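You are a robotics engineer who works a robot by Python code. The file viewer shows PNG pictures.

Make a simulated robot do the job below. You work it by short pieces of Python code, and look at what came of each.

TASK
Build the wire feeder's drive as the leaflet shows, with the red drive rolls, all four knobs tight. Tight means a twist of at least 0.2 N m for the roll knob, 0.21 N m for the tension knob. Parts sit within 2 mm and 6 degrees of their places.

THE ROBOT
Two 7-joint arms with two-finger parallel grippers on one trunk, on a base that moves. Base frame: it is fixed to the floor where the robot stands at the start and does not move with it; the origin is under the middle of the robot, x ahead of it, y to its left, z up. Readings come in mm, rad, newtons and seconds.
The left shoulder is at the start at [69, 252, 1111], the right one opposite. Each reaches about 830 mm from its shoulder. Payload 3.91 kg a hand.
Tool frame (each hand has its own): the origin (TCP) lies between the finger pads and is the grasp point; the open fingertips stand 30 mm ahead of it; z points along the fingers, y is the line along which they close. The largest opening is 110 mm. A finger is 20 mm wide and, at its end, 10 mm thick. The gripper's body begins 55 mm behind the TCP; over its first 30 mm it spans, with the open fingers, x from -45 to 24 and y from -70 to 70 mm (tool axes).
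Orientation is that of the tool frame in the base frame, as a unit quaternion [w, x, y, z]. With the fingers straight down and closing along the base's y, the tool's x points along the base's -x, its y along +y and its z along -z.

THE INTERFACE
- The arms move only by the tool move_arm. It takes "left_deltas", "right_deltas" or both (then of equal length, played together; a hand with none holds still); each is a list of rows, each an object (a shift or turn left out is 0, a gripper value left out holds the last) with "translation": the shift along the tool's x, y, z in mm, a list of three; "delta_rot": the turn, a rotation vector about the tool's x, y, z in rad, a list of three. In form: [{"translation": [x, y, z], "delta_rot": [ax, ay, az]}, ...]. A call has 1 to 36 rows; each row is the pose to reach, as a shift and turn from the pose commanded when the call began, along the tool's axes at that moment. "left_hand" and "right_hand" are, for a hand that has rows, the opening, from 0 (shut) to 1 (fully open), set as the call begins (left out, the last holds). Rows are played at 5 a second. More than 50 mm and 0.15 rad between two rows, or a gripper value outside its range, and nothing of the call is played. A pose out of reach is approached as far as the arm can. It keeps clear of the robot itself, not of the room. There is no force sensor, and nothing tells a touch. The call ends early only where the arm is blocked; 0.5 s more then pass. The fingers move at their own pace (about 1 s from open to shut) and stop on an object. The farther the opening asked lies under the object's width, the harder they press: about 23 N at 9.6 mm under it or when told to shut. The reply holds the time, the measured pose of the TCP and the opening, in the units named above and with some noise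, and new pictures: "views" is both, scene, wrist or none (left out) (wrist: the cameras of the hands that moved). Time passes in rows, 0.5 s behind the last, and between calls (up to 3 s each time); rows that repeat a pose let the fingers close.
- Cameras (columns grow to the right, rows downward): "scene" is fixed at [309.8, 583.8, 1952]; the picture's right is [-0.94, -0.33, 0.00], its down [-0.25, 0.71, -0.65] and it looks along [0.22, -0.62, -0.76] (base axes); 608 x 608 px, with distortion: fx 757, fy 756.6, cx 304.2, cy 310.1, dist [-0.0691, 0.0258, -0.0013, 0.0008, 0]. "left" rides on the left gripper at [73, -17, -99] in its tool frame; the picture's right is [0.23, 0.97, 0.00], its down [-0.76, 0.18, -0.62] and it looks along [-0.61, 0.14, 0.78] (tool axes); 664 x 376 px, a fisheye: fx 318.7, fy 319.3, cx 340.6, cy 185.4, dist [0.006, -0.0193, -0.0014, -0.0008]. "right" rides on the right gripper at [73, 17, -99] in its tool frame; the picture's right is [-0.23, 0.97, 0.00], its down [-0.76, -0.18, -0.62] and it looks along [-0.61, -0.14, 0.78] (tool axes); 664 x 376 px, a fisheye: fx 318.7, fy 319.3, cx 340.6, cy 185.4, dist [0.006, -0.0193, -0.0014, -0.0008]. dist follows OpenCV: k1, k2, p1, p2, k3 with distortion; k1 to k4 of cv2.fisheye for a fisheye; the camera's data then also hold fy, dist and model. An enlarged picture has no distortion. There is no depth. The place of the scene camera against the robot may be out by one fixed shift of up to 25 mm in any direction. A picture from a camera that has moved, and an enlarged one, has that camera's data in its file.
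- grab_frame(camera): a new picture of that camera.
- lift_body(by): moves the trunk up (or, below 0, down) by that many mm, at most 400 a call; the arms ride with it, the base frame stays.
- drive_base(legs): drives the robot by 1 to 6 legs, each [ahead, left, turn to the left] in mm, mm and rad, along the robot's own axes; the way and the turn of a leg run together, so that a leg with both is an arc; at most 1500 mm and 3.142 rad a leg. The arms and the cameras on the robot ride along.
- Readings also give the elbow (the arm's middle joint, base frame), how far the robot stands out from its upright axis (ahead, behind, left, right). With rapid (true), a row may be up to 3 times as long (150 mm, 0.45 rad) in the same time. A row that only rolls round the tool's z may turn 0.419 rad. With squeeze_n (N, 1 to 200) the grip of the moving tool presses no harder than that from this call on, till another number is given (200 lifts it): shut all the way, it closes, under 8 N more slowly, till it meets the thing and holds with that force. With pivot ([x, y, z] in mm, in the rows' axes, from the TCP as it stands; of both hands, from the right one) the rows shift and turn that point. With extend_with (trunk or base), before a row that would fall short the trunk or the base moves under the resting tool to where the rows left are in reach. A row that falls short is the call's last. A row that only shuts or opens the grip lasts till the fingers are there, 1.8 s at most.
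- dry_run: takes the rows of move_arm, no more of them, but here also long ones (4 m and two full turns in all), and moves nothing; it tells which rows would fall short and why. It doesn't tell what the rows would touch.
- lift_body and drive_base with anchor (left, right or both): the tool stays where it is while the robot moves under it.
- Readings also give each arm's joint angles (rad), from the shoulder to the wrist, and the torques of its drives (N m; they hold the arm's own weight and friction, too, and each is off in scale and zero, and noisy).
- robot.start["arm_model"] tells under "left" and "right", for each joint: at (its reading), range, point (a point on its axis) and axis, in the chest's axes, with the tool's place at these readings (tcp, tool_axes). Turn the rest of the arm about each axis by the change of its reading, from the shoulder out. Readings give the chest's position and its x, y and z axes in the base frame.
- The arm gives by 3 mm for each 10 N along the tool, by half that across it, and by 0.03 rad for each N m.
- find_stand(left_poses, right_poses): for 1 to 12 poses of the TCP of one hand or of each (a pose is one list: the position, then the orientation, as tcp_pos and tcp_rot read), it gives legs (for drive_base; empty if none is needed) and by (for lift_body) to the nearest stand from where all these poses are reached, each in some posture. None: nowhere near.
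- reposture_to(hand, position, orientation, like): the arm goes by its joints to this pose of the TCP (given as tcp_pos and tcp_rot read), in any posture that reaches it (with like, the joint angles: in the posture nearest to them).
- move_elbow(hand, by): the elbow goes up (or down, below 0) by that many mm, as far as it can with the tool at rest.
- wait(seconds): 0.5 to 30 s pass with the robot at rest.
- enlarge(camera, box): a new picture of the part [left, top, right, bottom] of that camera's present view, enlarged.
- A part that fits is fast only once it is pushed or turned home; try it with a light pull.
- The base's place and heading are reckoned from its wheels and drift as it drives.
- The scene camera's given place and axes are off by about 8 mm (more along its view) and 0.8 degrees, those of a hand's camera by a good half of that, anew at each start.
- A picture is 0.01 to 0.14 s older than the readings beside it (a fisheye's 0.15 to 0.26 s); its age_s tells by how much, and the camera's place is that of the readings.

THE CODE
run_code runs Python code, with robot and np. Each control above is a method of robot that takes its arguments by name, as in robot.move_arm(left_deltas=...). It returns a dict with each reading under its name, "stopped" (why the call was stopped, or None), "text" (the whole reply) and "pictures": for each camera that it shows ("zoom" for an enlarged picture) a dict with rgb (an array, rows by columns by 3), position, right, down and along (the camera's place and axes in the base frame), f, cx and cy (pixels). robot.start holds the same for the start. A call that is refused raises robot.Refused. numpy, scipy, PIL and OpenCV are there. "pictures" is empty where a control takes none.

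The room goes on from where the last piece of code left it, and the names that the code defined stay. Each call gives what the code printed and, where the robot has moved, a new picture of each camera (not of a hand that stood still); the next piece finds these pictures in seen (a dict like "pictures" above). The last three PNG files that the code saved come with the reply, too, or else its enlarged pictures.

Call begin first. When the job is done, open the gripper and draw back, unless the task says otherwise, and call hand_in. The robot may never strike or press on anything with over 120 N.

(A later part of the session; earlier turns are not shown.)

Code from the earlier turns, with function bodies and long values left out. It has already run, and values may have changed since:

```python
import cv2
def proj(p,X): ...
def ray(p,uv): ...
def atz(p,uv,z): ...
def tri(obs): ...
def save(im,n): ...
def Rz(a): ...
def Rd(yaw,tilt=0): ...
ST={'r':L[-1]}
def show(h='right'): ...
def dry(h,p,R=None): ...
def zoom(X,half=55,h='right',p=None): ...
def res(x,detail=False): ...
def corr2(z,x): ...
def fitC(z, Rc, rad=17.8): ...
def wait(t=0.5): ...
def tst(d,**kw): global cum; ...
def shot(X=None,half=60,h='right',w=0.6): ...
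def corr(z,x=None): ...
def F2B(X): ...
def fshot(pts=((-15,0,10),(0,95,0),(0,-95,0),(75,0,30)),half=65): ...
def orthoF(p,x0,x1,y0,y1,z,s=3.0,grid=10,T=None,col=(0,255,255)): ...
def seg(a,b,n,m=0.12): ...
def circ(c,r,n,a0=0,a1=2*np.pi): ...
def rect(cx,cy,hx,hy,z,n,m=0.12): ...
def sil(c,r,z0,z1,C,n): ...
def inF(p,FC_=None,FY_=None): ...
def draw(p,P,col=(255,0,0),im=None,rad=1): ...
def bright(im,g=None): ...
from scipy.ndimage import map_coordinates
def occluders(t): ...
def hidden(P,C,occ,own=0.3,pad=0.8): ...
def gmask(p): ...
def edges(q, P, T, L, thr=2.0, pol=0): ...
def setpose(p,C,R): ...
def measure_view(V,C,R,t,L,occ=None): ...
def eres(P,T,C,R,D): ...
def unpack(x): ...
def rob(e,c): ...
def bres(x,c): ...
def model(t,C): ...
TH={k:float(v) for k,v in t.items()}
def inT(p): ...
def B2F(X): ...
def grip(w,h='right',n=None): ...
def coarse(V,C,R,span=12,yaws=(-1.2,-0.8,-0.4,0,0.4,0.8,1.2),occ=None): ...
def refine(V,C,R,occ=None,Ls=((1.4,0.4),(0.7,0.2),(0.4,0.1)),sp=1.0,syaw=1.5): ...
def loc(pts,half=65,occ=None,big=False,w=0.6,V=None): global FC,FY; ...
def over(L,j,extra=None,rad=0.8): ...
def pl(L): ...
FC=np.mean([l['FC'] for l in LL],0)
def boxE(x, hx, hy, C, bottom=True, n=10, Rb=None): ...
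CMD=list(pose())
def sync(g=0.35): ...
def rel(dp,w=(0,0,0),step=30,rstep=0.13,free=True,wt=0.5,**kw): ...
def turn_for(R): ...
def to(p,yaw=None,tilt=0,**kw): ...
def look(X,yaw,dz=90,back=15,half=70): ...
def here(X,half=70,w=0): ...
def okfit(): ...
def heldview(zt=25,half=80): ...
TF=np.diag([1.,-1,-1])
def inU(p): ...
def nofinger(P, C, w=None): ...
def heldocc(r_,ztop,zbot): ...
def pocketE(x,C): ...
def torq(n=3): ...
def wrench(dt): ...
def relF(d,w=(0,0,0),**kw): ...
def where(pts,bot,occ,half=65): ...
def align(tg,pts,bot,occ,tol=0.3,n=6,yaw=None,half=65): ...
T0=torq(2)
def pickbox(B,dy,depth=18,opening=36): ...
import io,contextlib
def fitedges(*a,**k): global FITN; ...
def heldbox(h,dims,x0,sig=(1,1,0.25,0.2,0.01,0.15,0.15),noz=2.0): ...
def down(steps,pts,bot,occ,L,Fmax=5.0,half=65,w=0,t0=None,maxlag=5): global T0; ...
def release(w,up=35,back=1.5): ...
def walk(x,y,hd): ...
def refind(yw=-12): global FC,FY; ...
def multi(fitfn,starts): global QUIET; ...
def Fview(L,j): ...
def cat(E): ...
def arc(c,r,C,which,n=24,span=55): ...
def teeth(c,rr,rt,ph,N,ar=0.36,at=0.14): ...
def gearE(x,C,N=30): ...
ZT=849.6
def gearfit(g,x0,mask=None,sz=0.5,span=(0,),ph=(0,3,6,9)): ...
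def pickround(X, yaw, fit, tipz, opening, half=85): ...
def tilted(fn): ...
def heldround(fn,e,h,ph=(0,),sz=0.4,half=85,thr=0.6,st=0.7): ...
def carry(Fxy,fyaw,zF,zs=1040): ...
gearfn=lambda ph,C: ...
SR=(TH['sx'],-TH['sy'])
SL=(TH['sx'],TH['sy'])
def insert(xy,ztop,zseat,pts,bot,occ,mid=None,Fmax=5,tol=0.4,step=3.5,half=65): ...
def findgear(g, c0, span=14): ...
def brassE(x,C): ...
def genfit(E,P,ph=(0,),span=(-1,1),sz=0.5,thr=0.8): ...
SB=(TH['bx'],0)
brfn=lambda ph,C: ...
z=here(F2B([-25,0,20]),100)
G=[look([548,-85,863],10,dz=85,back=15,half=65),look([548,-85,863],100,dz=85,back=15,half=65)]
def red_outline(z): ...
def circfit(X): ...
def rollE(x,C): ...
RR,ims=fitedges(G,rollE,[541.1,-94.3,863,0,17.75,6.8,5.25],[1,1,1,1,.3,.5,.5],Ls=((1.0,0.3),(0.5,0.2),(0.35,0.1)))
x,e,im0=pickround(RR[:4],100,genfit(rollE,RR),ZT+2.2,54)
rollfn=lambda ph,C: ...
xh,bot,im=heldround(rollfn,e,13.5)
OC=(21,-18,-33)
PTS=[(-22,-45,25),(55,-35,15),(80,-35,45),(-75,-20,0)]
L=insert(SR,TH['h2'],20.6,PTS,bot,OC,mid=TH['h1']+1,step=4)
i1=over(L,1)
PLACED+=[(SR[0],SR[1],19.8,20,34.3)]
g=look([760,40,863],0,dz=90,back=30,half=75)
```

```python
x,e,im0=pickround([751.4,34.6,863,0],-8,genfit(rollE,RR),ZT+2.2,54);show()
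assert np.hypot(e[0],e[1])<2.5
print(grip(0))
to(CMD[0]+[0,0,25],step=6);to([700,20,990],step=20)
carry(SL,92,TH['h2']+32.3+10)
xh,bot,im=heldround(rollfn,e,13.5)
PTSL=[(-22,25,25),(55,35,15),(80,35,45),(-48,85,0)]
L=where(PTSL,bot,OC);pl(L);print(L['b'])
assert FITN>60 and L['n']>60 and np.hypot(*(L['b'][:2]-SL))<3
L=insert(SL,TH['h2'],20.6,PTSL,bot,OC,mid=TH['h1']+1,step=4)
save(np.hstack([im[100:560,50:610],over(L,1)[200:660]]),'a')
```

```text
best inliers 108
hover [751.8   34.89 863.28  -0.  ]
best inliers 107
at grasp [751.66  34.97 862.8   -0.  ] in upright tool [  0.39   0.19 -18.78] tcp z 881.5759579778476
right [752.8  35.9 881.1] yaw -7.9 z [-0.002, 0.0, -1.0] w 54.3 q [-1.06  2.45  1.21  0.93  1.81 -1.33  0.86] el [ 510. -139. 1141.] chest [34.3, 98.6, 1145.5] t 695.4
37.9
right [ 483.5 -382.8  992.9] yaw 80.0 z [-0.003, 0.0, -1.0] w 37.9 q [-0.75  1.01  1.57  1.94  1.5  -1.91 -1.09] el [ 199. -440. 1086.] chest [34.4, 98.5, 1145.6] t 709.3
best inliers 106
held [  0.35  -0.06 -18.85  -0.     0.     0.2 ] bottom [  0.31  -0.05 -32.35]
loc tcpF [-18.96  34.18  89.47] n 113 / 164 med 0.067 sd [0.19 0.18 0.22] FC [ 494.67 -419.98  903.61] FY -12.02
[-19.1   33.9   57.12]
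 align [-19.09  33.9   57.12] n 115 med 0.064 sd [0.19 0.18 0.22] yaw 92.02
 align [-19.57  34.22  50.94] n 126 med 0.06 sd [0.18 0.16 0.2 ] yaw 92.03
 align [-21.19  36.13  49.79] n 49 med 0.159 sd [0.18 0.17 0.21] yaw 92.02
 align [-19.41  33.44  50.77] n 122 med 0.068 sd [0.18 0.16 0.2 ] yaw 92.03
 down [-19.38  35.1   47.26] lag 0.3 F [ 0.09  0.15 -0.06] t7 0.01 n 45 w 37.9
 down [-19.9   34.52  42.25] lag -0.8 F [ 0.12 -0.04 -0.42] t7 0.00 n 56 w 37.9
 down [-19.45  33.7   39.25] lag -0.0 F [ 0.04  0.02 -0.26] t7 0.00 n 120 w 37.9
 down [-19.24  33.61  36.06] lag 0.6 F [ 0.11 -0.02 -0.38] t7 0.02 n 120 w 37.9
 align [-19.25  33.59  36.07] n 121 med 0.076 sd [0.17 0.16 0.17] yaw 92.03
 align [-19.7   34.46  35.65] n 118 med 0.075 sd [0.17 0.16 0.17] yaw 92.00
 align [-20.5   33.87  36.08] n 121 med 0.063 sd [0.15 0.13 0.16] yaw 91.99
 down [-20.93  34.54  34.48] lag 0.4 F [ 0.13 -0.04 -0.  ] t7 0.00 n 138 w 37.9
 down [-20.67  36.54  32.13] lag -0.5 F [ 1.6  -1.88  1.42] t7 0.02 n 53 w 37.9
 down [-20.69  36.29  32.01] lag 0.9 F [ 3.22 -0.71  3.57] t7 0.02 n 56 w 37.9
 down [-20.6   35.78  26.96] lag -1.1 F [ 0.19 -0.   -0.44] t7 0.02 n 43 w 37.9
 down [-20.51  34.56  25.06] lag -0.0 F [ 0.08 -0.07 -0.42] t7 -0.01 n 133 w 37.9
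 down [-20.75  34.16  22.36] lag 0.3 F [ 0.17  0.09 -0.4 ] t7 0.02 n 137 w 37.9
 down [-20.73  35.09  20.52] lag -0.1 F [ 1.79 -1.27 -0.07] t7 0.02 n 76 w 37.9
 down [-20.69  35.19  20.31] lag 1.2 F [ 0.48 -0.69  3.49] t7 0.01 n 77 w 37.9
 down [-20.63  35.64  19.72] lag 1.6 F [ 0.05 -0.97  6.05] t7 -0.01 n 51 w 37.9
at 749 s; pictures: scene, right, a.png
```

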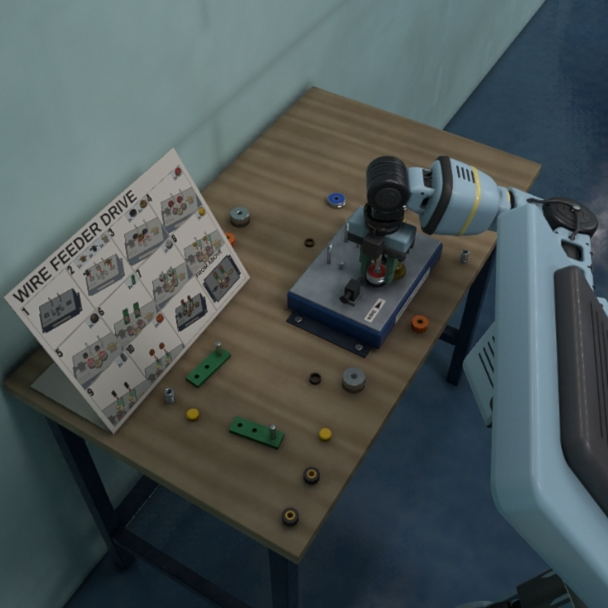

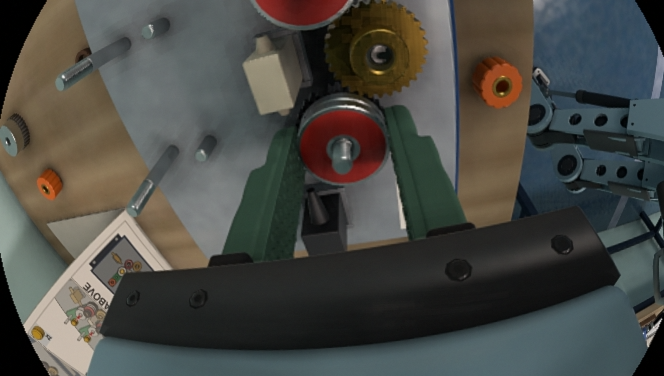

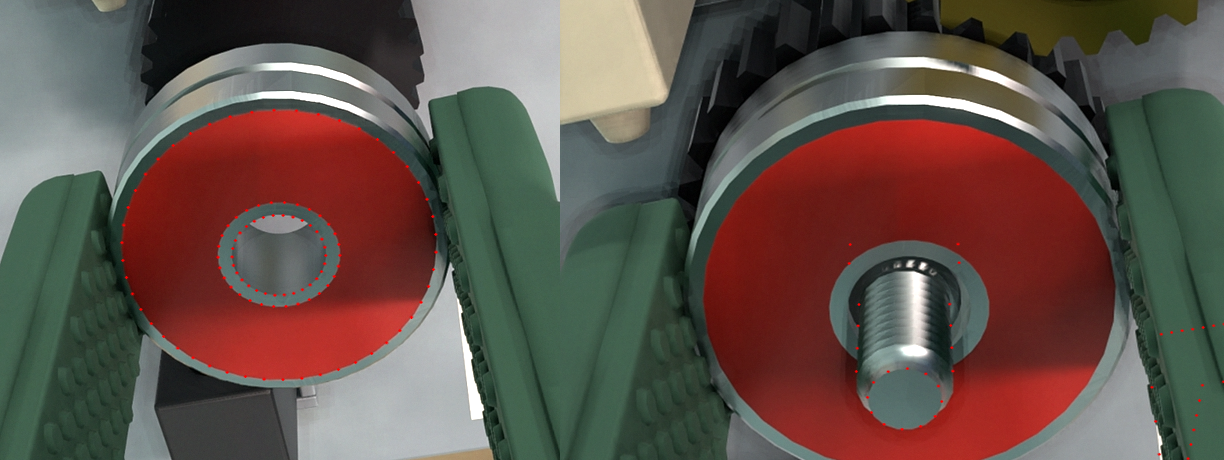

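```python
release(50,up=35,back=2);PLACED+=[(SL[0],SL[1],19.8,20,34.3)]
_refine=refine
def refine(V,C,R,occ=None,sp=1.0,syaw=1.5,**k):
    best=_refine(V,C,R,occ,sp=max(sp,1.3),syaw=syaw,**k)
    if best[2]['n']<0.62*best[2]['N']:
        for d in ((1.2,0,0),(-1.2,0,0),(0,1.2,0),(0,-1.2,0),(0,0,1.2),(0,0,-1.2)):
            o=_refine(V,C+d,R,occ,sp=max(sp,1.5),syaw=syaw,**k)
            if o[2]['n']>best[2]['n']*1.08: best=o
            if best[2]['n']>0.68*best[2]['N']: break
    return best
_loc=loc
def loc(*a,**k):
    global FC
    L=_loc(*a,**k)
    if L['n']>0.55*L['N'] and L['n']>70 and k.get('V') is None: FC=FC+0.15*(L['FC']-FC)
    return L
L=loc(PTSL,occ=heldocc(*OC),V=L['V']);pl(L)
to([CMD[0][0],CMD[0][1],1030]);to([500,-100,1020],30);grip(60)
G=[look([478,22,865],30,dz=75,back=15,half=60),look([478,22,865],120,dz=75,back=15,half=60)];show()
g2=look([485,100,865],70,dz=75,back=15,half=60)
save(np.hstack([bright(g['rgb'])[80:560,100:560] for g in G+[g2]]),'a')
```

```text
open 50.0
loc tcpF [-20.48  34.99  53.09] n 103 / 140 med 0.051 sd [0.17 0.16 0.16] FC [ 494.54 -418.82  904.45] FY -12.00
right [485.    9.3 939.7] yaw 119.9 z [0.0, -0.0, -1.0] w 60.1 q [-0.77  1.97  1.18  2.24  1.61 -1.42 -0.53] el [ 452. -295. 1172.] chest [34.8, 97.4, 1143.1] t 764.3
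at 767 s; pictures: scene, right, a.png
```

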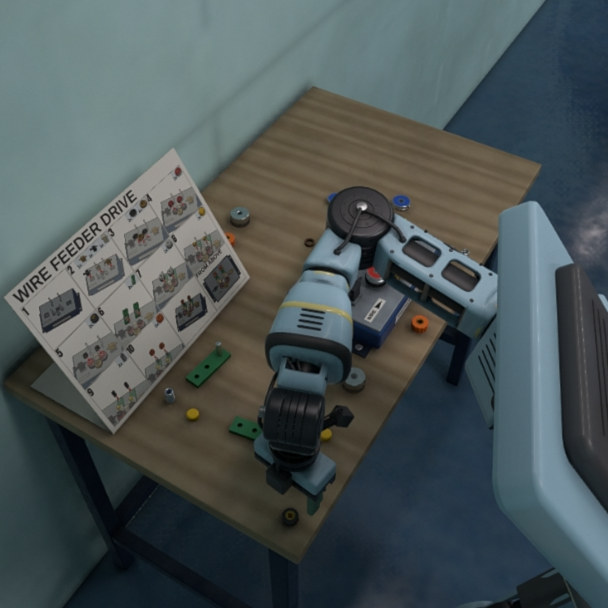

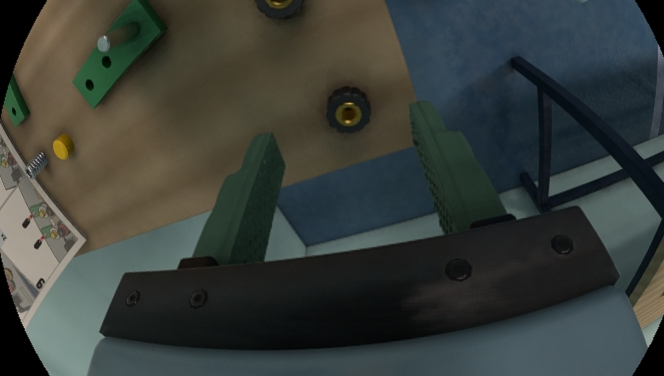

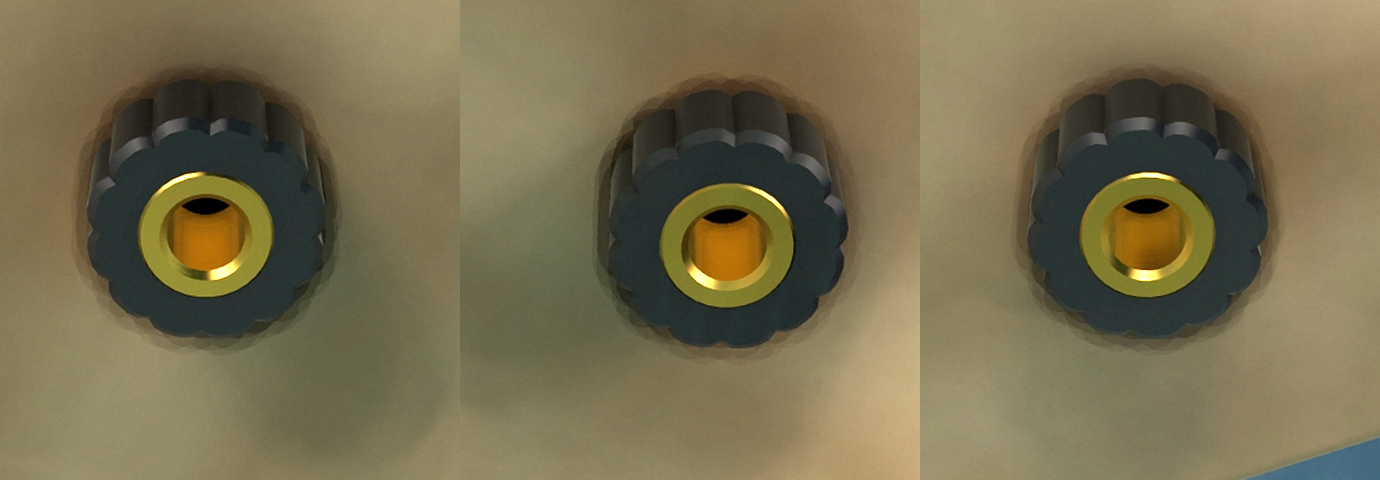

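```python
c0,er=tri([(G[0],(306,314)),(G[1],(367,325))]);print(c0,er)
def knobE(x,C):
    c=np.array(x[:3])
    return cat([arc(c,x[4],C,'all',48),arc(c,x[5],C,'all',30),arc(c-[0,0,0.9],x[5]-0.9,C,'far',14,70)])
KN,ims=fitedges(G,knobE,np.r_[c0,0,7.45,5.1],[1,1,1,1,.5,.5],Ls=((0.8,0.3),(0.5,0.2),(0.35,0.1)))
for g,uv in ((G[0],(305,293)),(G[1],(366,303))):
    C=g['position'];d=ray(g,uv);dist=np.linalg.norm(KN[:2]-C[:2])+4.2;print('bore bottom z',C[2]+d[2]*dist/np.hypot(d[0],d[1]))
print('outer r',np.linalg.norm(atz(G[0],(188,310),KN[2]-1)-atz(G[0],(426,310),KN[2]-1))/2)
KA=atz(g2,(327,314),KN[2]);print(KA)
x,e,im0=pickround(KN[:4],100,genfit(knobE,KN),ZT+4.3,42);show()
save(np.hstack([ims[0][100:560,100:560],im0[100:560,50:610]]),'a')
```

```text
[474.68  18.08 865.15] [0.19, 0.19]
fit [474.75  18.14 865.57   0.     7.26   5.17] sd [0.29 0.32 0.63 1.   0.04 0.03] in 141/180 med 0.041 shift [-0.21 -0.09 -0.09  0.2   0.08  0.02]
bore bottom z 850.8118985222912
bore bottom z 850.4418596951007
outer r 13.178618535282029
[482.57  96.   865.57]
best inliers 81
hover [474.17  19.15 865.08  -0.  ]
best inliers 86
at grasp [474.53  18.12 864.62   0.  ] in upright tool [  0.27  -0.24 -20.23] tcp z 884.8508246023216
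right [474.5  18.8 883.9] yaw 100.1 z [0.002, -0.001, -1.0] w 41.8 q [-0.85  2.04  1.05  2.24  1.48 -1.28 -0.11] el [ 463. -277. 1165.] chest [34.0, 97.6, 1145.1] t 773.4
at 773 s; pictures: scene, right, a.png
```

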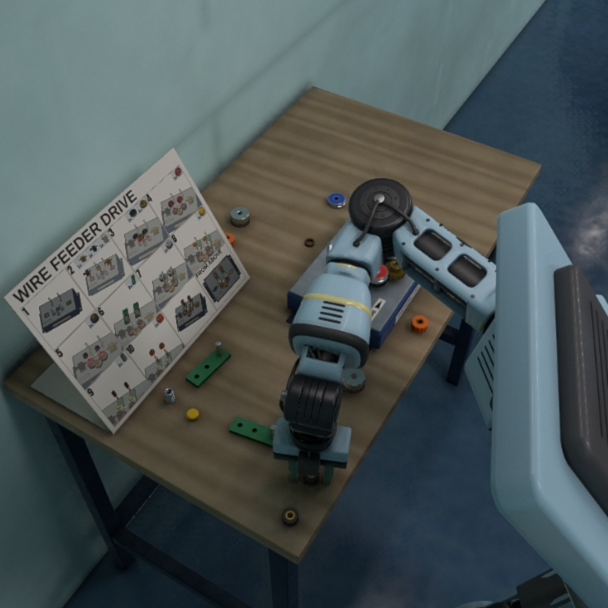

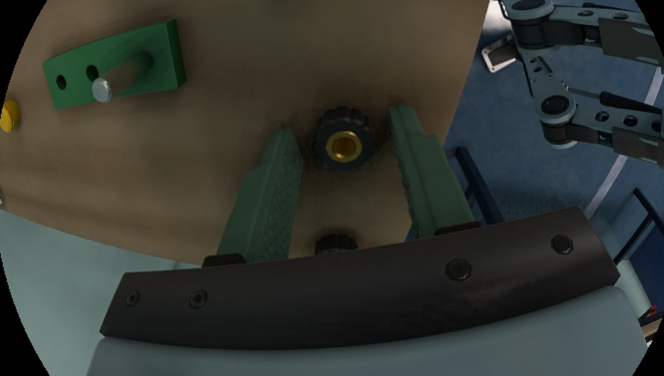

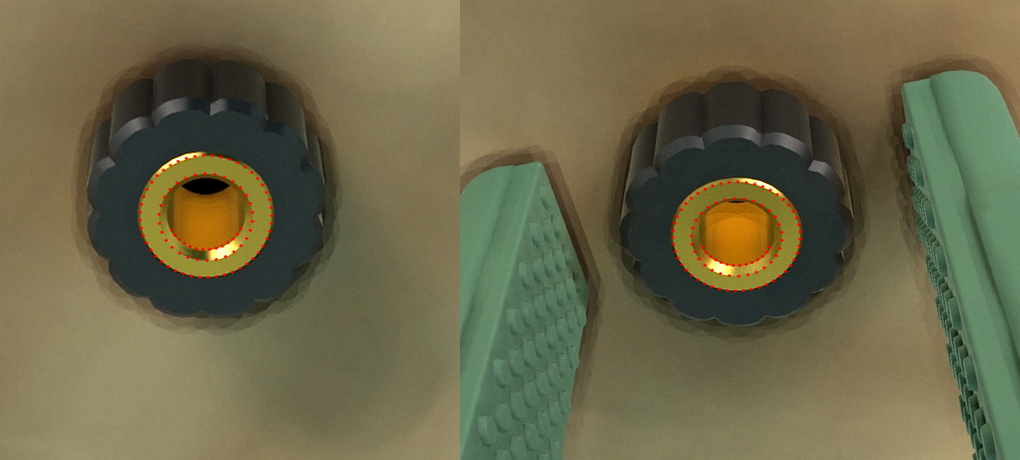

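```python
CAND=[(-50,78,0),(-50,112,0),(55,35,10),(55,-35,10),(81,35,48),(81,-35,48),(0,91,8),(0,-91,8),(-20,35,42),(-20,-35,42),(-80,0,0),(-80,-70,0),(108,0,0),(108,80,0),(108,-80,0),(-30,-134,0),(40,134,0),(40,-134,0)]
def autopts(p,occ,n=5):
    p.setdefault('gm',gmask(p));q=inF(corr(p));P=np.array(CAND,float);uv=proj(q,P)
    hid=hidden(P+[0,0,1],q['position'],(occ or [])+PLACED,pad=-3);o=[]
    for X,(u,v),h_ in zip(P,uv,hid):
        if 45<u<620 and 15<v<245 and not h_ and p['gm'][max(0,int(v)-12):int(v)+12,int(u)-12:int(u)+12].mean()<0.5: o.append(X)
    return o[:n]
def where(pts,bot,occ,half=65):
    oc=heldocc(*occ) if occ else None
    p=shot(w=0)
    if pts is None: pts=autopts(p,oc)
    V=[p]+[zoom(F2B(X),half,p=corr(p)) for X in pts]
    L=loc(None,occ=oc,V=V);L['b']=L['pt']+L['Rt']@TF@bot
    global FC
    if L['n']>0.55*L['N'] and L['n']>70: FC=FC+0.15*(L['FC']-FC)
    return L
knfn=lambda ph,C:knobE(np.r_[0,0,0,ph,KN[4:]],C)
print(grip(0))
carry(SR,90,TH['h2']+35.3+10)
xh,bot,im=heldround(knfn,e,15.0,st=0.25,half=70)
OC=(14,-20,-36)
L=align([SR[0],SR[1],TH['h2']+2.5],None,bot,OC,tol=0.35,n=5)
i1=over(L,1)
L=down([1.5,1.5,1,1,1,1,1,1,1,1,1],None,bot,OC,L,3.5)
z=heldview(25,80)
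save(np.hstack([im[100:560,100:560],bright(z['rgb'])[100:560,100:560]]),'a')
```

```text
26.0
right [ 466.3 -450.5  997.1] yaw 78.0 z [-0.001, 0.002, -1.0] w 26.0 q [-0.79  0.95  1.64  1.78  1.45 -1.92 -1.28] el [ 178. -441. 1085.] chest [33.7, 97.0, 1143.2] t 784.6
best inliers 81
held [  0.     0.05 -20.17   0.    -0.     0.03] bottom [ -0.     0.05 -35.17]
 align [-20.38 -34.73  58.55] n 188 med 0.052 sd [0.12 0.11 0.12] yaw 89.99
 align [-20.13 -34.77  50.18] n 154 med 0.063 sd [0.11 0.11 0.11] yaw 89.96
 down [-20.13 -34.73  49.18] lag 0.5 F [-0.09 -0.05  0.24] t7 0.01 n 156 w 26.0
 down [-19.63 -34.39  47.52] lag 0.3 F [-0.05 -0.02  0.25] t7 0.02 n 229 w 26.0
 down [-19.67 -34.43  46.53] lag 0.4 F [ 0.05 -0.01  0.47] t7 0.00 n 162 w 26.0
 down [-19.67 -34.49  45.38] lag 0.2 F [0.03 0.02 0.06] t7 0.00 n 149 w 26.0
 down [-19.68 -34.51  44.37] lag 0.2 F [ 0.04 -0.01  0.52] t7 0.00 n 155 w 26.0
 down [-19.58 -34.42  42.7 ] lag -0.5 F [-0.02  0.02  0.16] t7 0.03 n 148 w 26.0
 down [-19.5  -34.34  42.  ] lag -0.2 F [ 0.02  0.03 -0.12] t7 0.01 n 146 w 26.0
 down [-19.73 -34.44  40.88] lag -0.3 F [-1.02 -0.17 -0.08] t7 -0.01 n 143 w 26.0
 down [-20.11 -34.61  39.64] lag -0.5 F [-1.87  0.11 -0.58] t7 0.03 n 141 w 26.0
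 down [-20.11 -34.63  39.69] lag 0.5 F [-3.28 -0.59 -0.  ] t7 0.02 n 140 w 26.0
 down [-20.09 -34.61  39.69] lag 1.5 F [-3.51 -1.11  2.28] t7 0.03 n 137 w 26.0
at 811 s; pictures: scene, right, a.png
```

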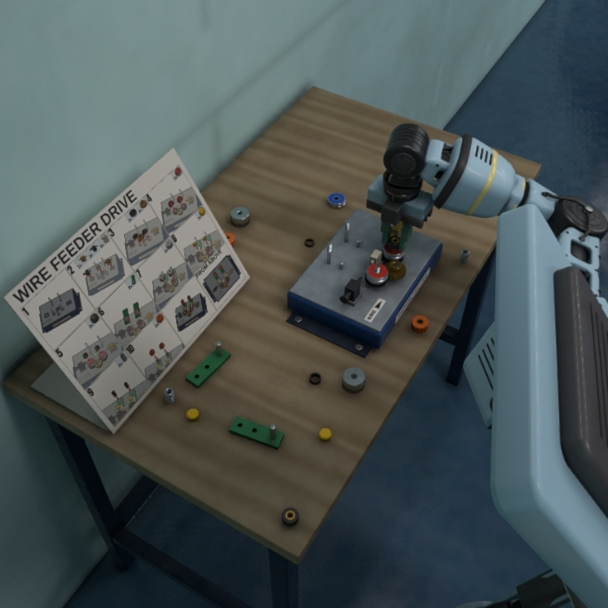

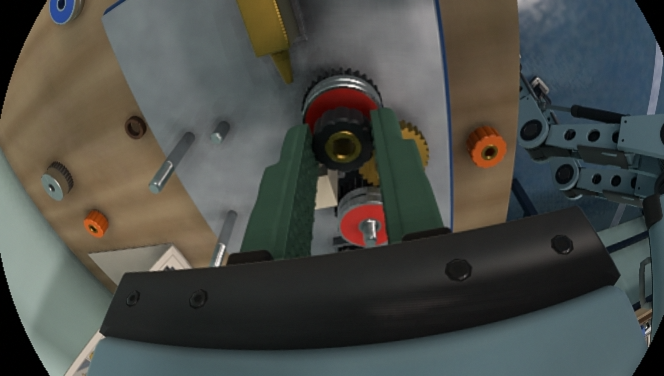

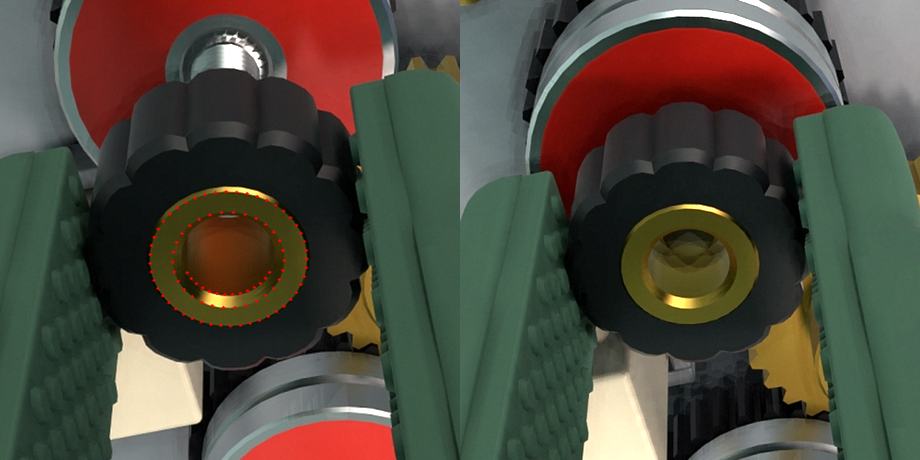

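```python
def twist(a,dz,piv=None,rstep=0.13,dxy=(0,0),wt=0.6):
    # a>0: clockwise from above
    kw={}
    if piv is not None:
        v=CMD[1]@np.array([piv[0],-piv[1],0.]);dp=v-Rz(-a)@v
    else: dp=np.zeros(3)
    return rel(dp+[dxy[0],dxy[1],-dz],[0,0,-a],step=5,rstep=rstep,free=False,wt=wt)
def state(bot,n=3,vis=True):
    t_=torq(n);dt=t_-T0;F=wrench(dt)
    L=where(None,bot,OC) if vis else None
    print('q7 %.2f'%ST['r']['right_joint angles'][6],'b',L['b'] if vis else '', 'n',L['n'] if vis else '','cmdz %.1f'%(B2F(CMD[0])[2]+bot[2]),'F',F,'t7 %.3f'%t_[6],'w',ST['r']['right_gripper_width'])
    return L,F,t_[6]
print('T0',T0)
rel([-0.5,0,-0.7],step=1,free=False)
for i in range(6):
    twist(0.65,0.15);L,F,t7=state(bot)
    if abs(t7-T0[6])>0.15: break
z=heldview(25,80);save(bright(z['rgb'])[100:560,100:560],'a')
```

```text
T0 [-2.16  6.11  7.71  1.01 -0.04  0.06 -0.04]
q7 -0.64 b [-19.93 -34.58  39.07] n 264 cmdz 37.3 F [ 2.73 -2.38  4.66] t7 -0.030 w 26.0
q7 0.00 b [-19.77 -34.76  39.  ] n 261 cmdz 37.3 F [ 2.33 -3.41  4.42] t7 -0.067 w 25.9
q7 0.64 b [-20.14 -35.07  39.11] n 162 cmdz 37.1 F [-0.39 -4.3   3.61] t7 0.010 w 25.9
q7 1.31 b [-20.26 -35.36  38.54] n 194 cmdz 36.8 F [ 0.44 -3.3   5.44] t7 -0.007 w 25.9
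q7 1.95 b [-20.44 -35.37  38.35] n 152 cmdz 36.6 F [ 0.28 -3.71  2.61] t7 -0.040 w 25.9
q7 2.61 b [-20.1  -34.79  38.58] n 287 cmdz 36.5 F [ 0.12 -3.83  5.51] t7 -0.020 w 25.8
at 833 s; pictures: scene, right, a.png
```

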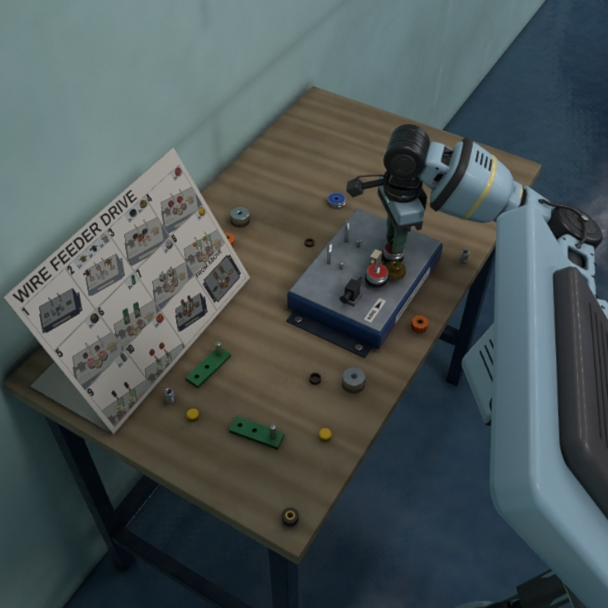

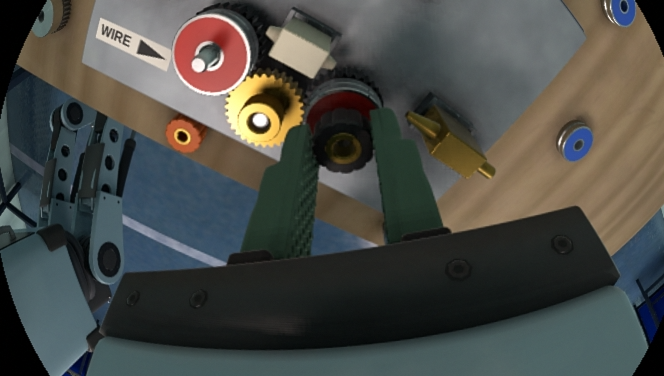

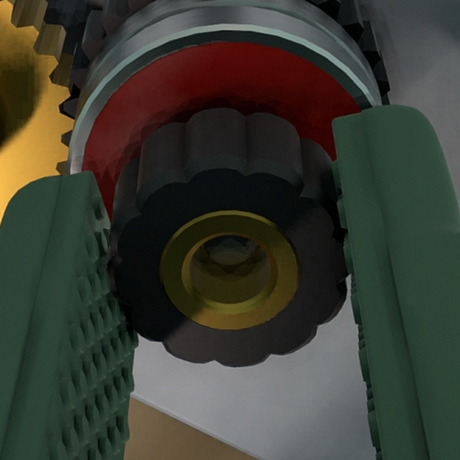

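```python
rel([0,-0.7,2.0],step=1,free=False);state(bot)
rel([0,0,2.0],step=1,free=False);L,F,t7=state(bot)
rel([0,0,-2.0],step=1,free=False);L,F,t7=state(bot)
xh2,bot2,im=heldround(knfn,xh,15.0,st=0.25,half=70,sz=1)
save(im[200:500,180:480],'a')
```

```text
q7 2.61 b [-20.11 -34.8   38.51] n 293 cmdz 38.5 F [-1.    0.08 -3.25] t7 -0.077 w 25.8
q7 2.61 b [-20.15 -34.78  38.42] n 288 cmdz 40.6 F [-1.56  0.5  -6.35] t7 -0.060 w 25.8
q7 2.60 b [-20.1  -34.79  38.53] n 295 cmdz 38.6 F [-0.82 -0.83 -0.03] t7 -0.063 w 25.8
best inliers 79
held [ -0.38   0.01 -19.81   0.    -0.02   0.02] bottom [ -0.38   0.01 -34.81]
at 841 s; pictures: scene, a.png
```

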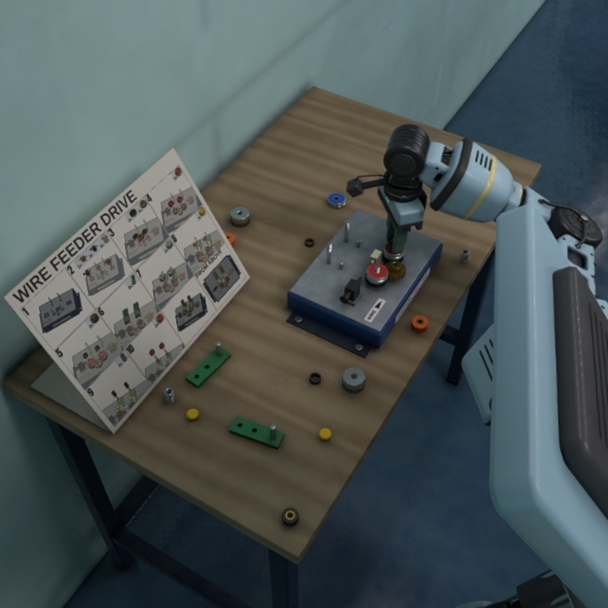

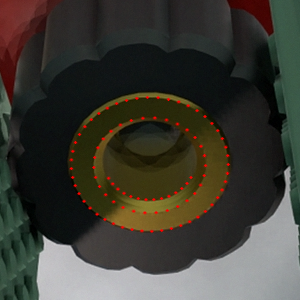

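```python
PITCH=1.25
def q7(): return ST['r']['right_joint angles'][6]
def quiet(f,*a,**k):
    with contextlib.redirect_stdout(io.StringIO()): return f(*a,**k)
def knobz(fn,ztool,H,half=70):
    L=where(None,np.array([0,0,0.]),OC)
    xh,b,im=quiet(heldround,fn,[0,0,ztool],H,st=0.2,half=half,sz=1.0)
    return L['pt']+L['Rt']@TF@b,xh,L,im
def regrip(xy,ztop,opening,n,q0=-2.75,ztool=-20.0):
    global T0
    grip(opening,n=200)
    a=q0-q7();twist(a,0,rstep=0.3)
    e=[]
    for i in range(2):
        L=where(None,np.zeros(3),OC);tgt=np.array([xy[0],xy[1],ztop-ztool]);e=tgt-L['pt']
        if L['n']<40 or np.linalg.norm(e)>4: print('doubtful',L['n'],e);e=np.clip(e,-1,1)
        if np.abs(e).max()>0.45: relF(e*(1 if i==0 else 0.6),step=2,free=False)
        else: break
    T0=torq(3)
    return grip(0,n=n)
def run(amax,chunk=0.9,lim=0.1,feed=True):
    tot=0;log=[]
    while tot<amax-0.02 and q7()<2.75:
        a=min(chunk,amax-tot,2.8-q7());twist(a,a*PITCH/2/np.pi*feed,wt=0.5);tot+=a
        dt=torq(2)-T0;F=wrench(dt);log.append('%.2f:%.2f/%.0f'%(q7(),dt[6],F[2]))
        if dt[6]>lim: break
    print('  q7:twist/Fz',' '.join(log),'F',F,'w',ST['r']['right_gripper_width']);return dt[6]
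zb=38.85
for k in range(3):
    print('grip',regrip(SR,zb+15,35,12))
    t7=run(5.6);b,xh2,L,im=knobz(knfn,-20,15);print('knob bottom',b,'in tool',xh2[:3],L['n']);zb=b[2]
    if t7>0.1: break
save(im[100:560,100:560],'a')
```

```text
grip 26.4
  q7:twist/Fz -1.84:0.01/0 -0.95:0.02/-0 -0.05:0.04/-1 0.85:0.02/-1 1.75:0.01/-1 2.63:0.02/-3 2.82:0.04/-1 F [ 0.91 -4.02 -0.52] w 26.2
knob bottom [-20.38 -34.98  37.88] in tool [ -0.87  -0.02 -19.37] 235
grip 25.8
  q7:twist/Fz -1.84:-0.01/-1 -0.96:-0.06/-1 -0.07:0.02/-2 0.84:-0.04/-1 1.74:0.03/-2 2.65:-0.01/-4 2.80:-0.05/-1 F [-0.63 -0.89 -0.82] w 25.7
knob bottom [-20.23 -35.08  37.15] in tool [ -0.37   0.01 -20.23] 231
grip 26.1
  q7:twist/Fz -1.84:-0.07/0 -0.95:0.01/-0 -0.07:0.01/-1 0.85:0.02/0 1.74:-0.05/-1 2.65:-0.04/-0 2.80:-0.04/-0 F [-0.45 -0.43 -0.04] w 26.1
knob bottom [-20.33 -34.98  35.97] in tool [ -0.23   0.03 -20.25] 240
at 934 s; pictures: scene, right, a.png
```

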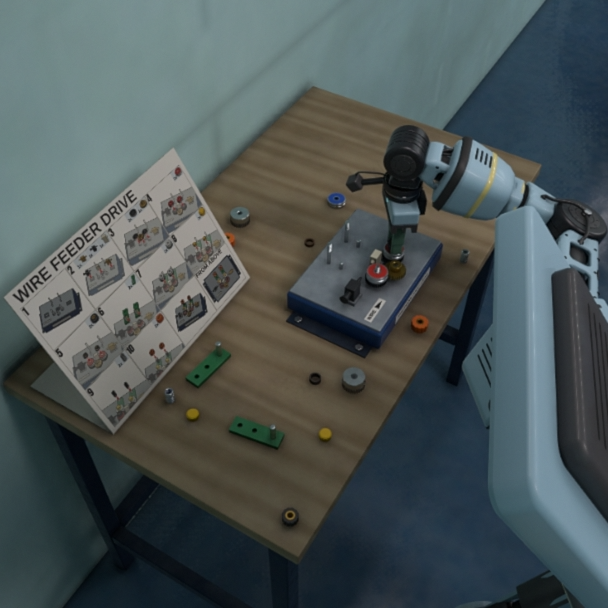

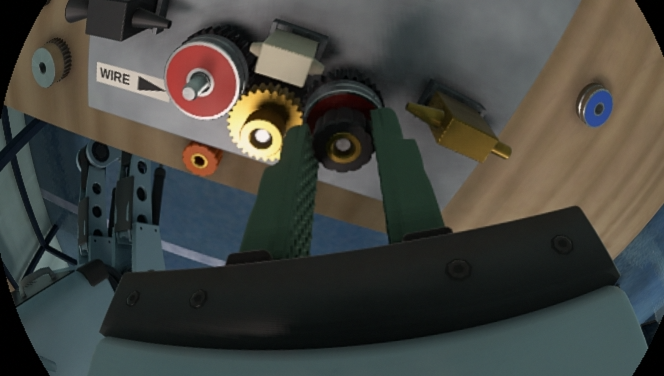

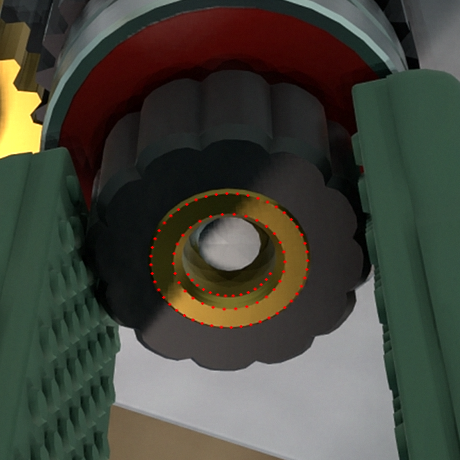

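```python
for k in range(3):
    print('grip',regrip(SR,zb+15,35,12))
    t7=run(5.6,chunk=0.5,lim=0.11);b,xh2,L,im=knobz(knfn,-20,15);print('knob bottom',b,'in tool',xh2[:3],L['n']);zb=b[2]
    if t7>0.11: break
print(T0,torq(4))
save(im[100:560,100:560],'a')
```

```text
grip 25.7
  q7:twist/Fz -2.24:-0.04/0 -1.74:-0.06/0 -1.24:-0.03/0 -0.76:0.00/-1 -0.26:0.01/-1 0.26:0.02/-0 0.74:-0.01/-1 1.24:0.01/-1 1.75:0.05/-1 2.24:0.06/-1 2.75:0.06/-1 2.80:0.10/-1 F [-0.81 -0.8  -0.7 ] w 26.2
knob bottom [-20.28 -35.01  34.88] in tool [ -0.28   0.04 -20.14] 253
grip 26.4
  q7:twist/Fz -2.24:0.05/-0 -1.74:0.00/-0 -1.25:0.10/-0 -0.75:0.11/-1 F [ 1.31 -2.78 -0.67] w 26.5
knob bottom [-19.93 -34.88  34.54] in tool [ -0.64   0.08 -20.28] 199
[-2.34  4.56  7.79  0.72 -0.05  0.08 -0.04] [-2.25  7.14  6.93  1.8   0.31 -0.3   0.05]
at 996 s; pictures: scene, right, a.png
```

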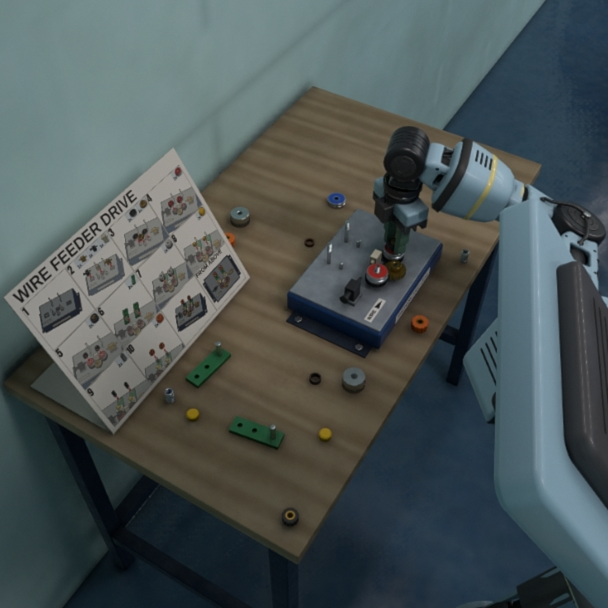

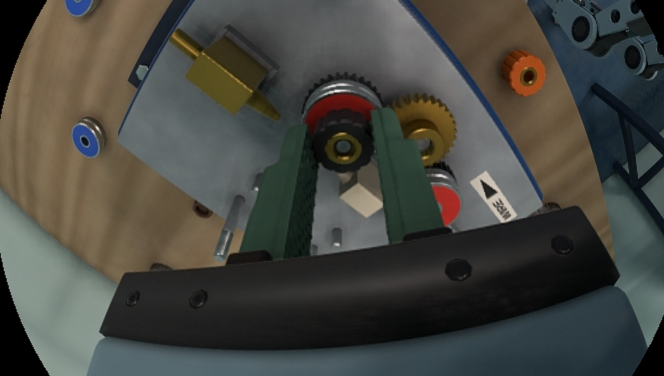

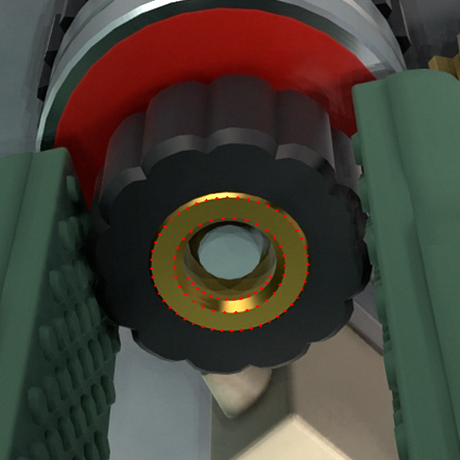

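```python
def lobes(xh,r0,N=12,half=70):
    hv=inU(heldview(-xh[2]+3,half));a=np.radians(np.r_[np.arange(-45,45,.5),np.arange(135,225,.5)]);rs=np.arange(r0-2.2,r0+0.3,0.1)
    P=np.array(xh[:3])+[0,0,-0.5]+np.stack([rs[:,None]*np.cos(a),rs[:,None]*np.sin(a),0*rs[:,None]*a],-1)
    uv=proj(hv,P);v=map_coordinates(hv['rgb'].astype(float).sum(2),[uv[...,1],uv[...,0]],order=1)
    return v,hv
def shift(v0,v1):
    f=lambda v:cv2.GaussianBlur(v,(0,0),1.2)-cv2.GaussianBlur(v,(0,0),10)
    a,b=f(v0),f(v1);sc=[]
    for s_ in range(-28,29):
        sc.append(sum((a[:,o+30:o+150]*b[:,o+30+s_:o+150+s_]).sum() for o in (0,180)))
    return (np.argmax(sc)-28)*0.5
def tighten(xh,r0,goal=0.30,da=0.15,nmax=20):
    print('grip',grip(0,n=200));v0,_=lobes(xh,r0);slip=0;low=0
    for i in range(nmax):
        if q7()>2.85: print('end of stroke');break
        twist(da,da*PITCH/2/np.pi,rstep=0.08);dt=torq(4)-T0;v,hv=lobes(xh,r0);s_=shift(v0,v);v0=v;slip+=s_
        print(' q7 %.3f twist %.3f slip %.1f'%(q7(),dt[6],s_),'F',wrench(dt),'w',ST['r']['right_gripper_width'])
        if dt[6]>goal: break
        low=low+1 if abs(s_)>0.6*np.degrees(da) else 0
        if low>=3: print('slipping');break
    return dt[6],hv
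t7,hv=tighten(xh2,13.2)
save(bright(hv['rgb'])[100:560,100:560],'a')
```

```text
grip 25.9
 q7 -0.595 twist 0.097 slip -14.0 F [ 1.67 -2.77  0.34] w 26.0
 q7 -0.450 twist 0.034 slip 9.0 F [-0.16 -0.32 -0.61] w 25.5
 q7 -0.298 twist 0.117 slip 2.0 F [ 0.23 -1.06  1.9 ] w 25.3
 q7 -0.147 twist 0.137 slip 1.0 F [ 0.13 -1.44  1.97] w 25.3
 q7 -0.003 twist 0.162 slip 1.0 F [-0.13 -1.4   2.1 ] w 25.4
 q7 0.150 twist 0.157 slip 1.0 F [ 1.09 -2.94 -0.3 ] w 25.5
 q7 0.293 twist 0.127 slip 0.5 F [-0.4  -0.63 -1.35] w 25.5
 q7 0.438 twist 0.169 slip 0.5 F [-0.85 -1.07 -1.19] w 25.5
 q7 0.599 twist 0.122 slip 7.0 F [-0.53 -0.52 -0.4 ] w 26.1
 q7 0.749 twist 0.114 slip 8.5 F [-0.28 -0.8  -0.48] w 26.1
 q7 0.899 twist 0.099 slip 9.0 F [-0.53 -0.7  -0.5 ] w 25.4
slipping
at 1034 s; pictures: scene, right, a.png
```

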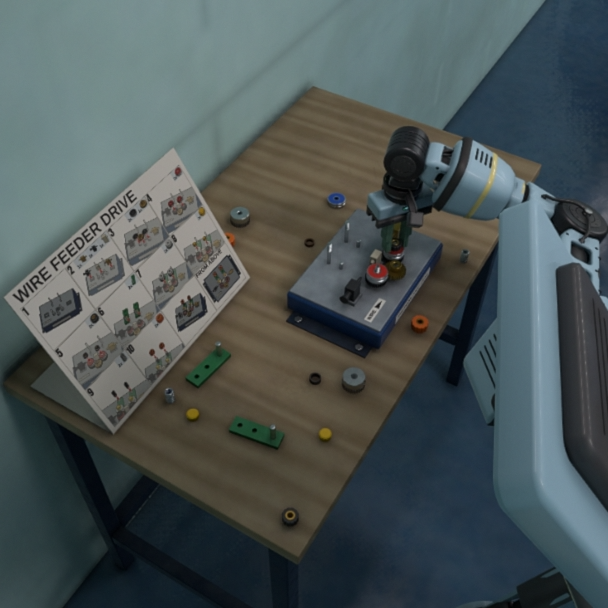

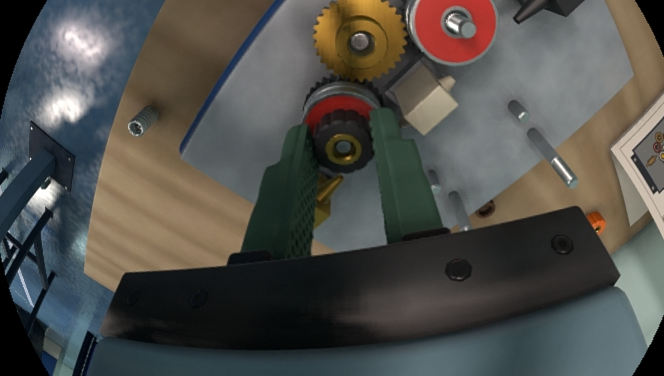

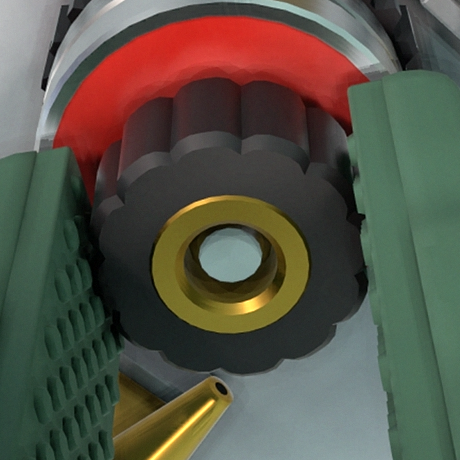

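```python
v0,_=lobes(xh2,13.2)
for i in range(7):
    t_=ST['r']['time'];twist(0.1,0.0,rstep=0.11,wt=0);a=[ST['r']['right_joint torques'][6]];qq=[q7()];tt=ST['r']['time']-t_
    for j in range(5): a.append(wait(0.5)['right_joint torques'][6]);qq.append(q7())
    v,hv=lobes(xh2,13.2);s_=shift(v0,v);v0=v
    print('%.1fs'%tt,np.array(a)-T0[6],qq[0],qq[1],qq[-1],'slip',s_,'w',ST['r']['right_gripper_width'])
save(bright(hv['rgb'])[200:500,180:480],'a')
```

```text
0.6s [0.48 0.28 0.23 0.15 0.15 0.16] 0.993 0.998 1.0 slip -10.5 w 25.4
0.8s [0.42 0.29 0.24 0.18 0.13 0.13] 1.094 1.098 1.1 slip 4.0 w 26.0
0.6s [0.37 0.3  0.23 0.14 0.12 0.15] 1.189 1.192 1.194 slip 5.0 w 25.9
0.5s [0.25 0.27 0.17 0.17 0.15 0.13] 1.288 1.295 1.297 slip 4.5 w 26.0
0.5s [0.15 0.05 0.04 0.04 0.04 0.04] 1.391 1.393 1.393 slip -14.0 w 25.6
0.5s [0.31 0.23 0.12 0.02 0.05 0.08] 1.489 1.491 1.492 slip 5.5 w 25.5
0.6s [0.5  0.3  0.22 0.18 0.15 0.18] 1.583 1.587 1.588 slip 4.5 w 25.5
at 1056 s; pictures: scene, right, a.png
```

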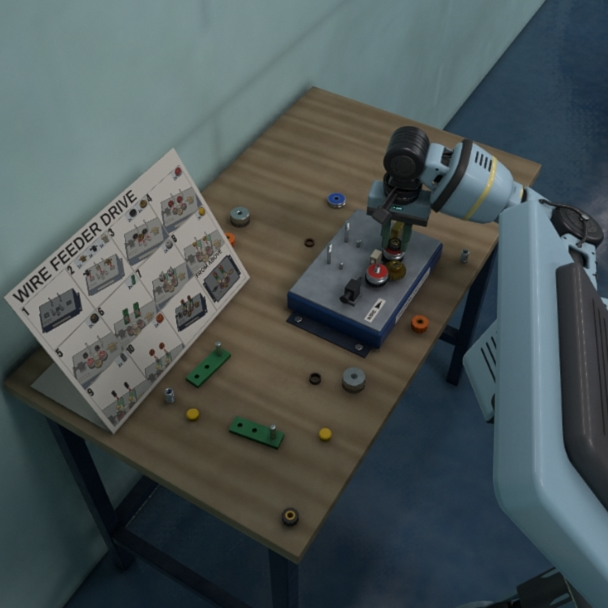

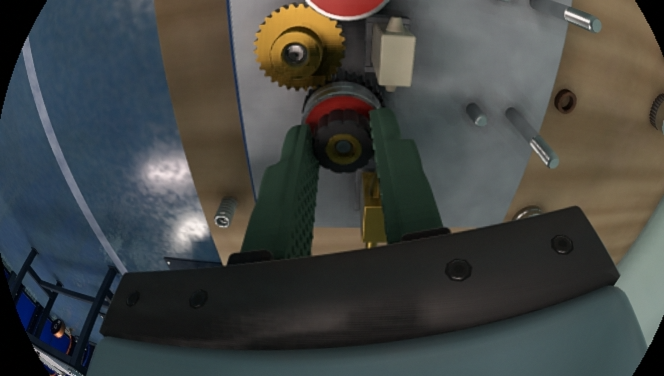

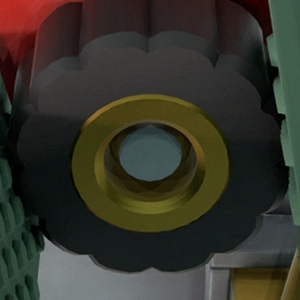

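```python
grip(35)
for i in range(5):
    twist(0.1,0.0,rstep=0.11,wt=0);a=[ST['r']['right_joint torques'][6]]
    for j in range(2): a.append(wait(0.5)['right_joint torques'][6])
    print(np.array(a)-T0[6])
b,xh2,L,im=knobz(knfn,-20,15);print('knob bottom',b)
rel([0,0,30],step=6);PLACED+=[(SR[0],SR[1],13.5,34,49.5)]
to([CMD[0][0],CMD[0][1],1030],20);to([500,-100,1020],60);to([485,60,980],90)
x,e,im0=pickround(np.r_[KA,0],90,genfit(knobE,KN,span=(-2,0,2)),ZT+4.3,42);show()
assert np.hypot(e[0],e[1])<2.5
print(grip(0,n=200))
carry(SL,90,TH['h2']+35.3+10)
xh,bot,im=heldround(knfn,e,15.0,st=0.25,half=70)
L=align([SL[0],SL[1],TH['h2']+2.5],None,bot,OC,tol=0.35,n=5)
L=down([2,1.5,1.5,2,2,1,1,1,1,1],None,bot,OC,L,3.5)
z=heldview(25,80)
save(np.hstack([im[100:560,100:560],bright(z['rgb'])[100:560,100:560]]),'a')
```

```text
[ 0.02 -0.06  0.01]
[ 0.01 -0.03 -0.  ]
[ 0.06 -0.04 -0.  ]
[ 0.07 -0.    0.04]
[ 0.01 -0.03 -0.  ]
knob bottom [-20.38 -35.17  34.49]
best inliers 65
hover [483.19  96.78 865.38  -0.  ]
NOT FOUND
right [481.9  97.  907.6] yaw 89.8 z [-0.003, 0.003, -1.0] w 42.9 q [-0.95  2.26  1.25  2.09  1.57 -1.35  0.14] el [ 494. -202. 1167.] chest [34.3, 98.7, 1145.9] t 1081.4
Traceback (most recent call last):
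  File "code73", line 11, in <module>
    assert np.hypot(e[0],e[1])<2.5
                    ~^^^
TypeError: 'NoneType' object is not subscriptable
at 1081 s; pictures: scene, right, 2908_zoom.png, 2910_zoom.png, 2926_zoom.png
```

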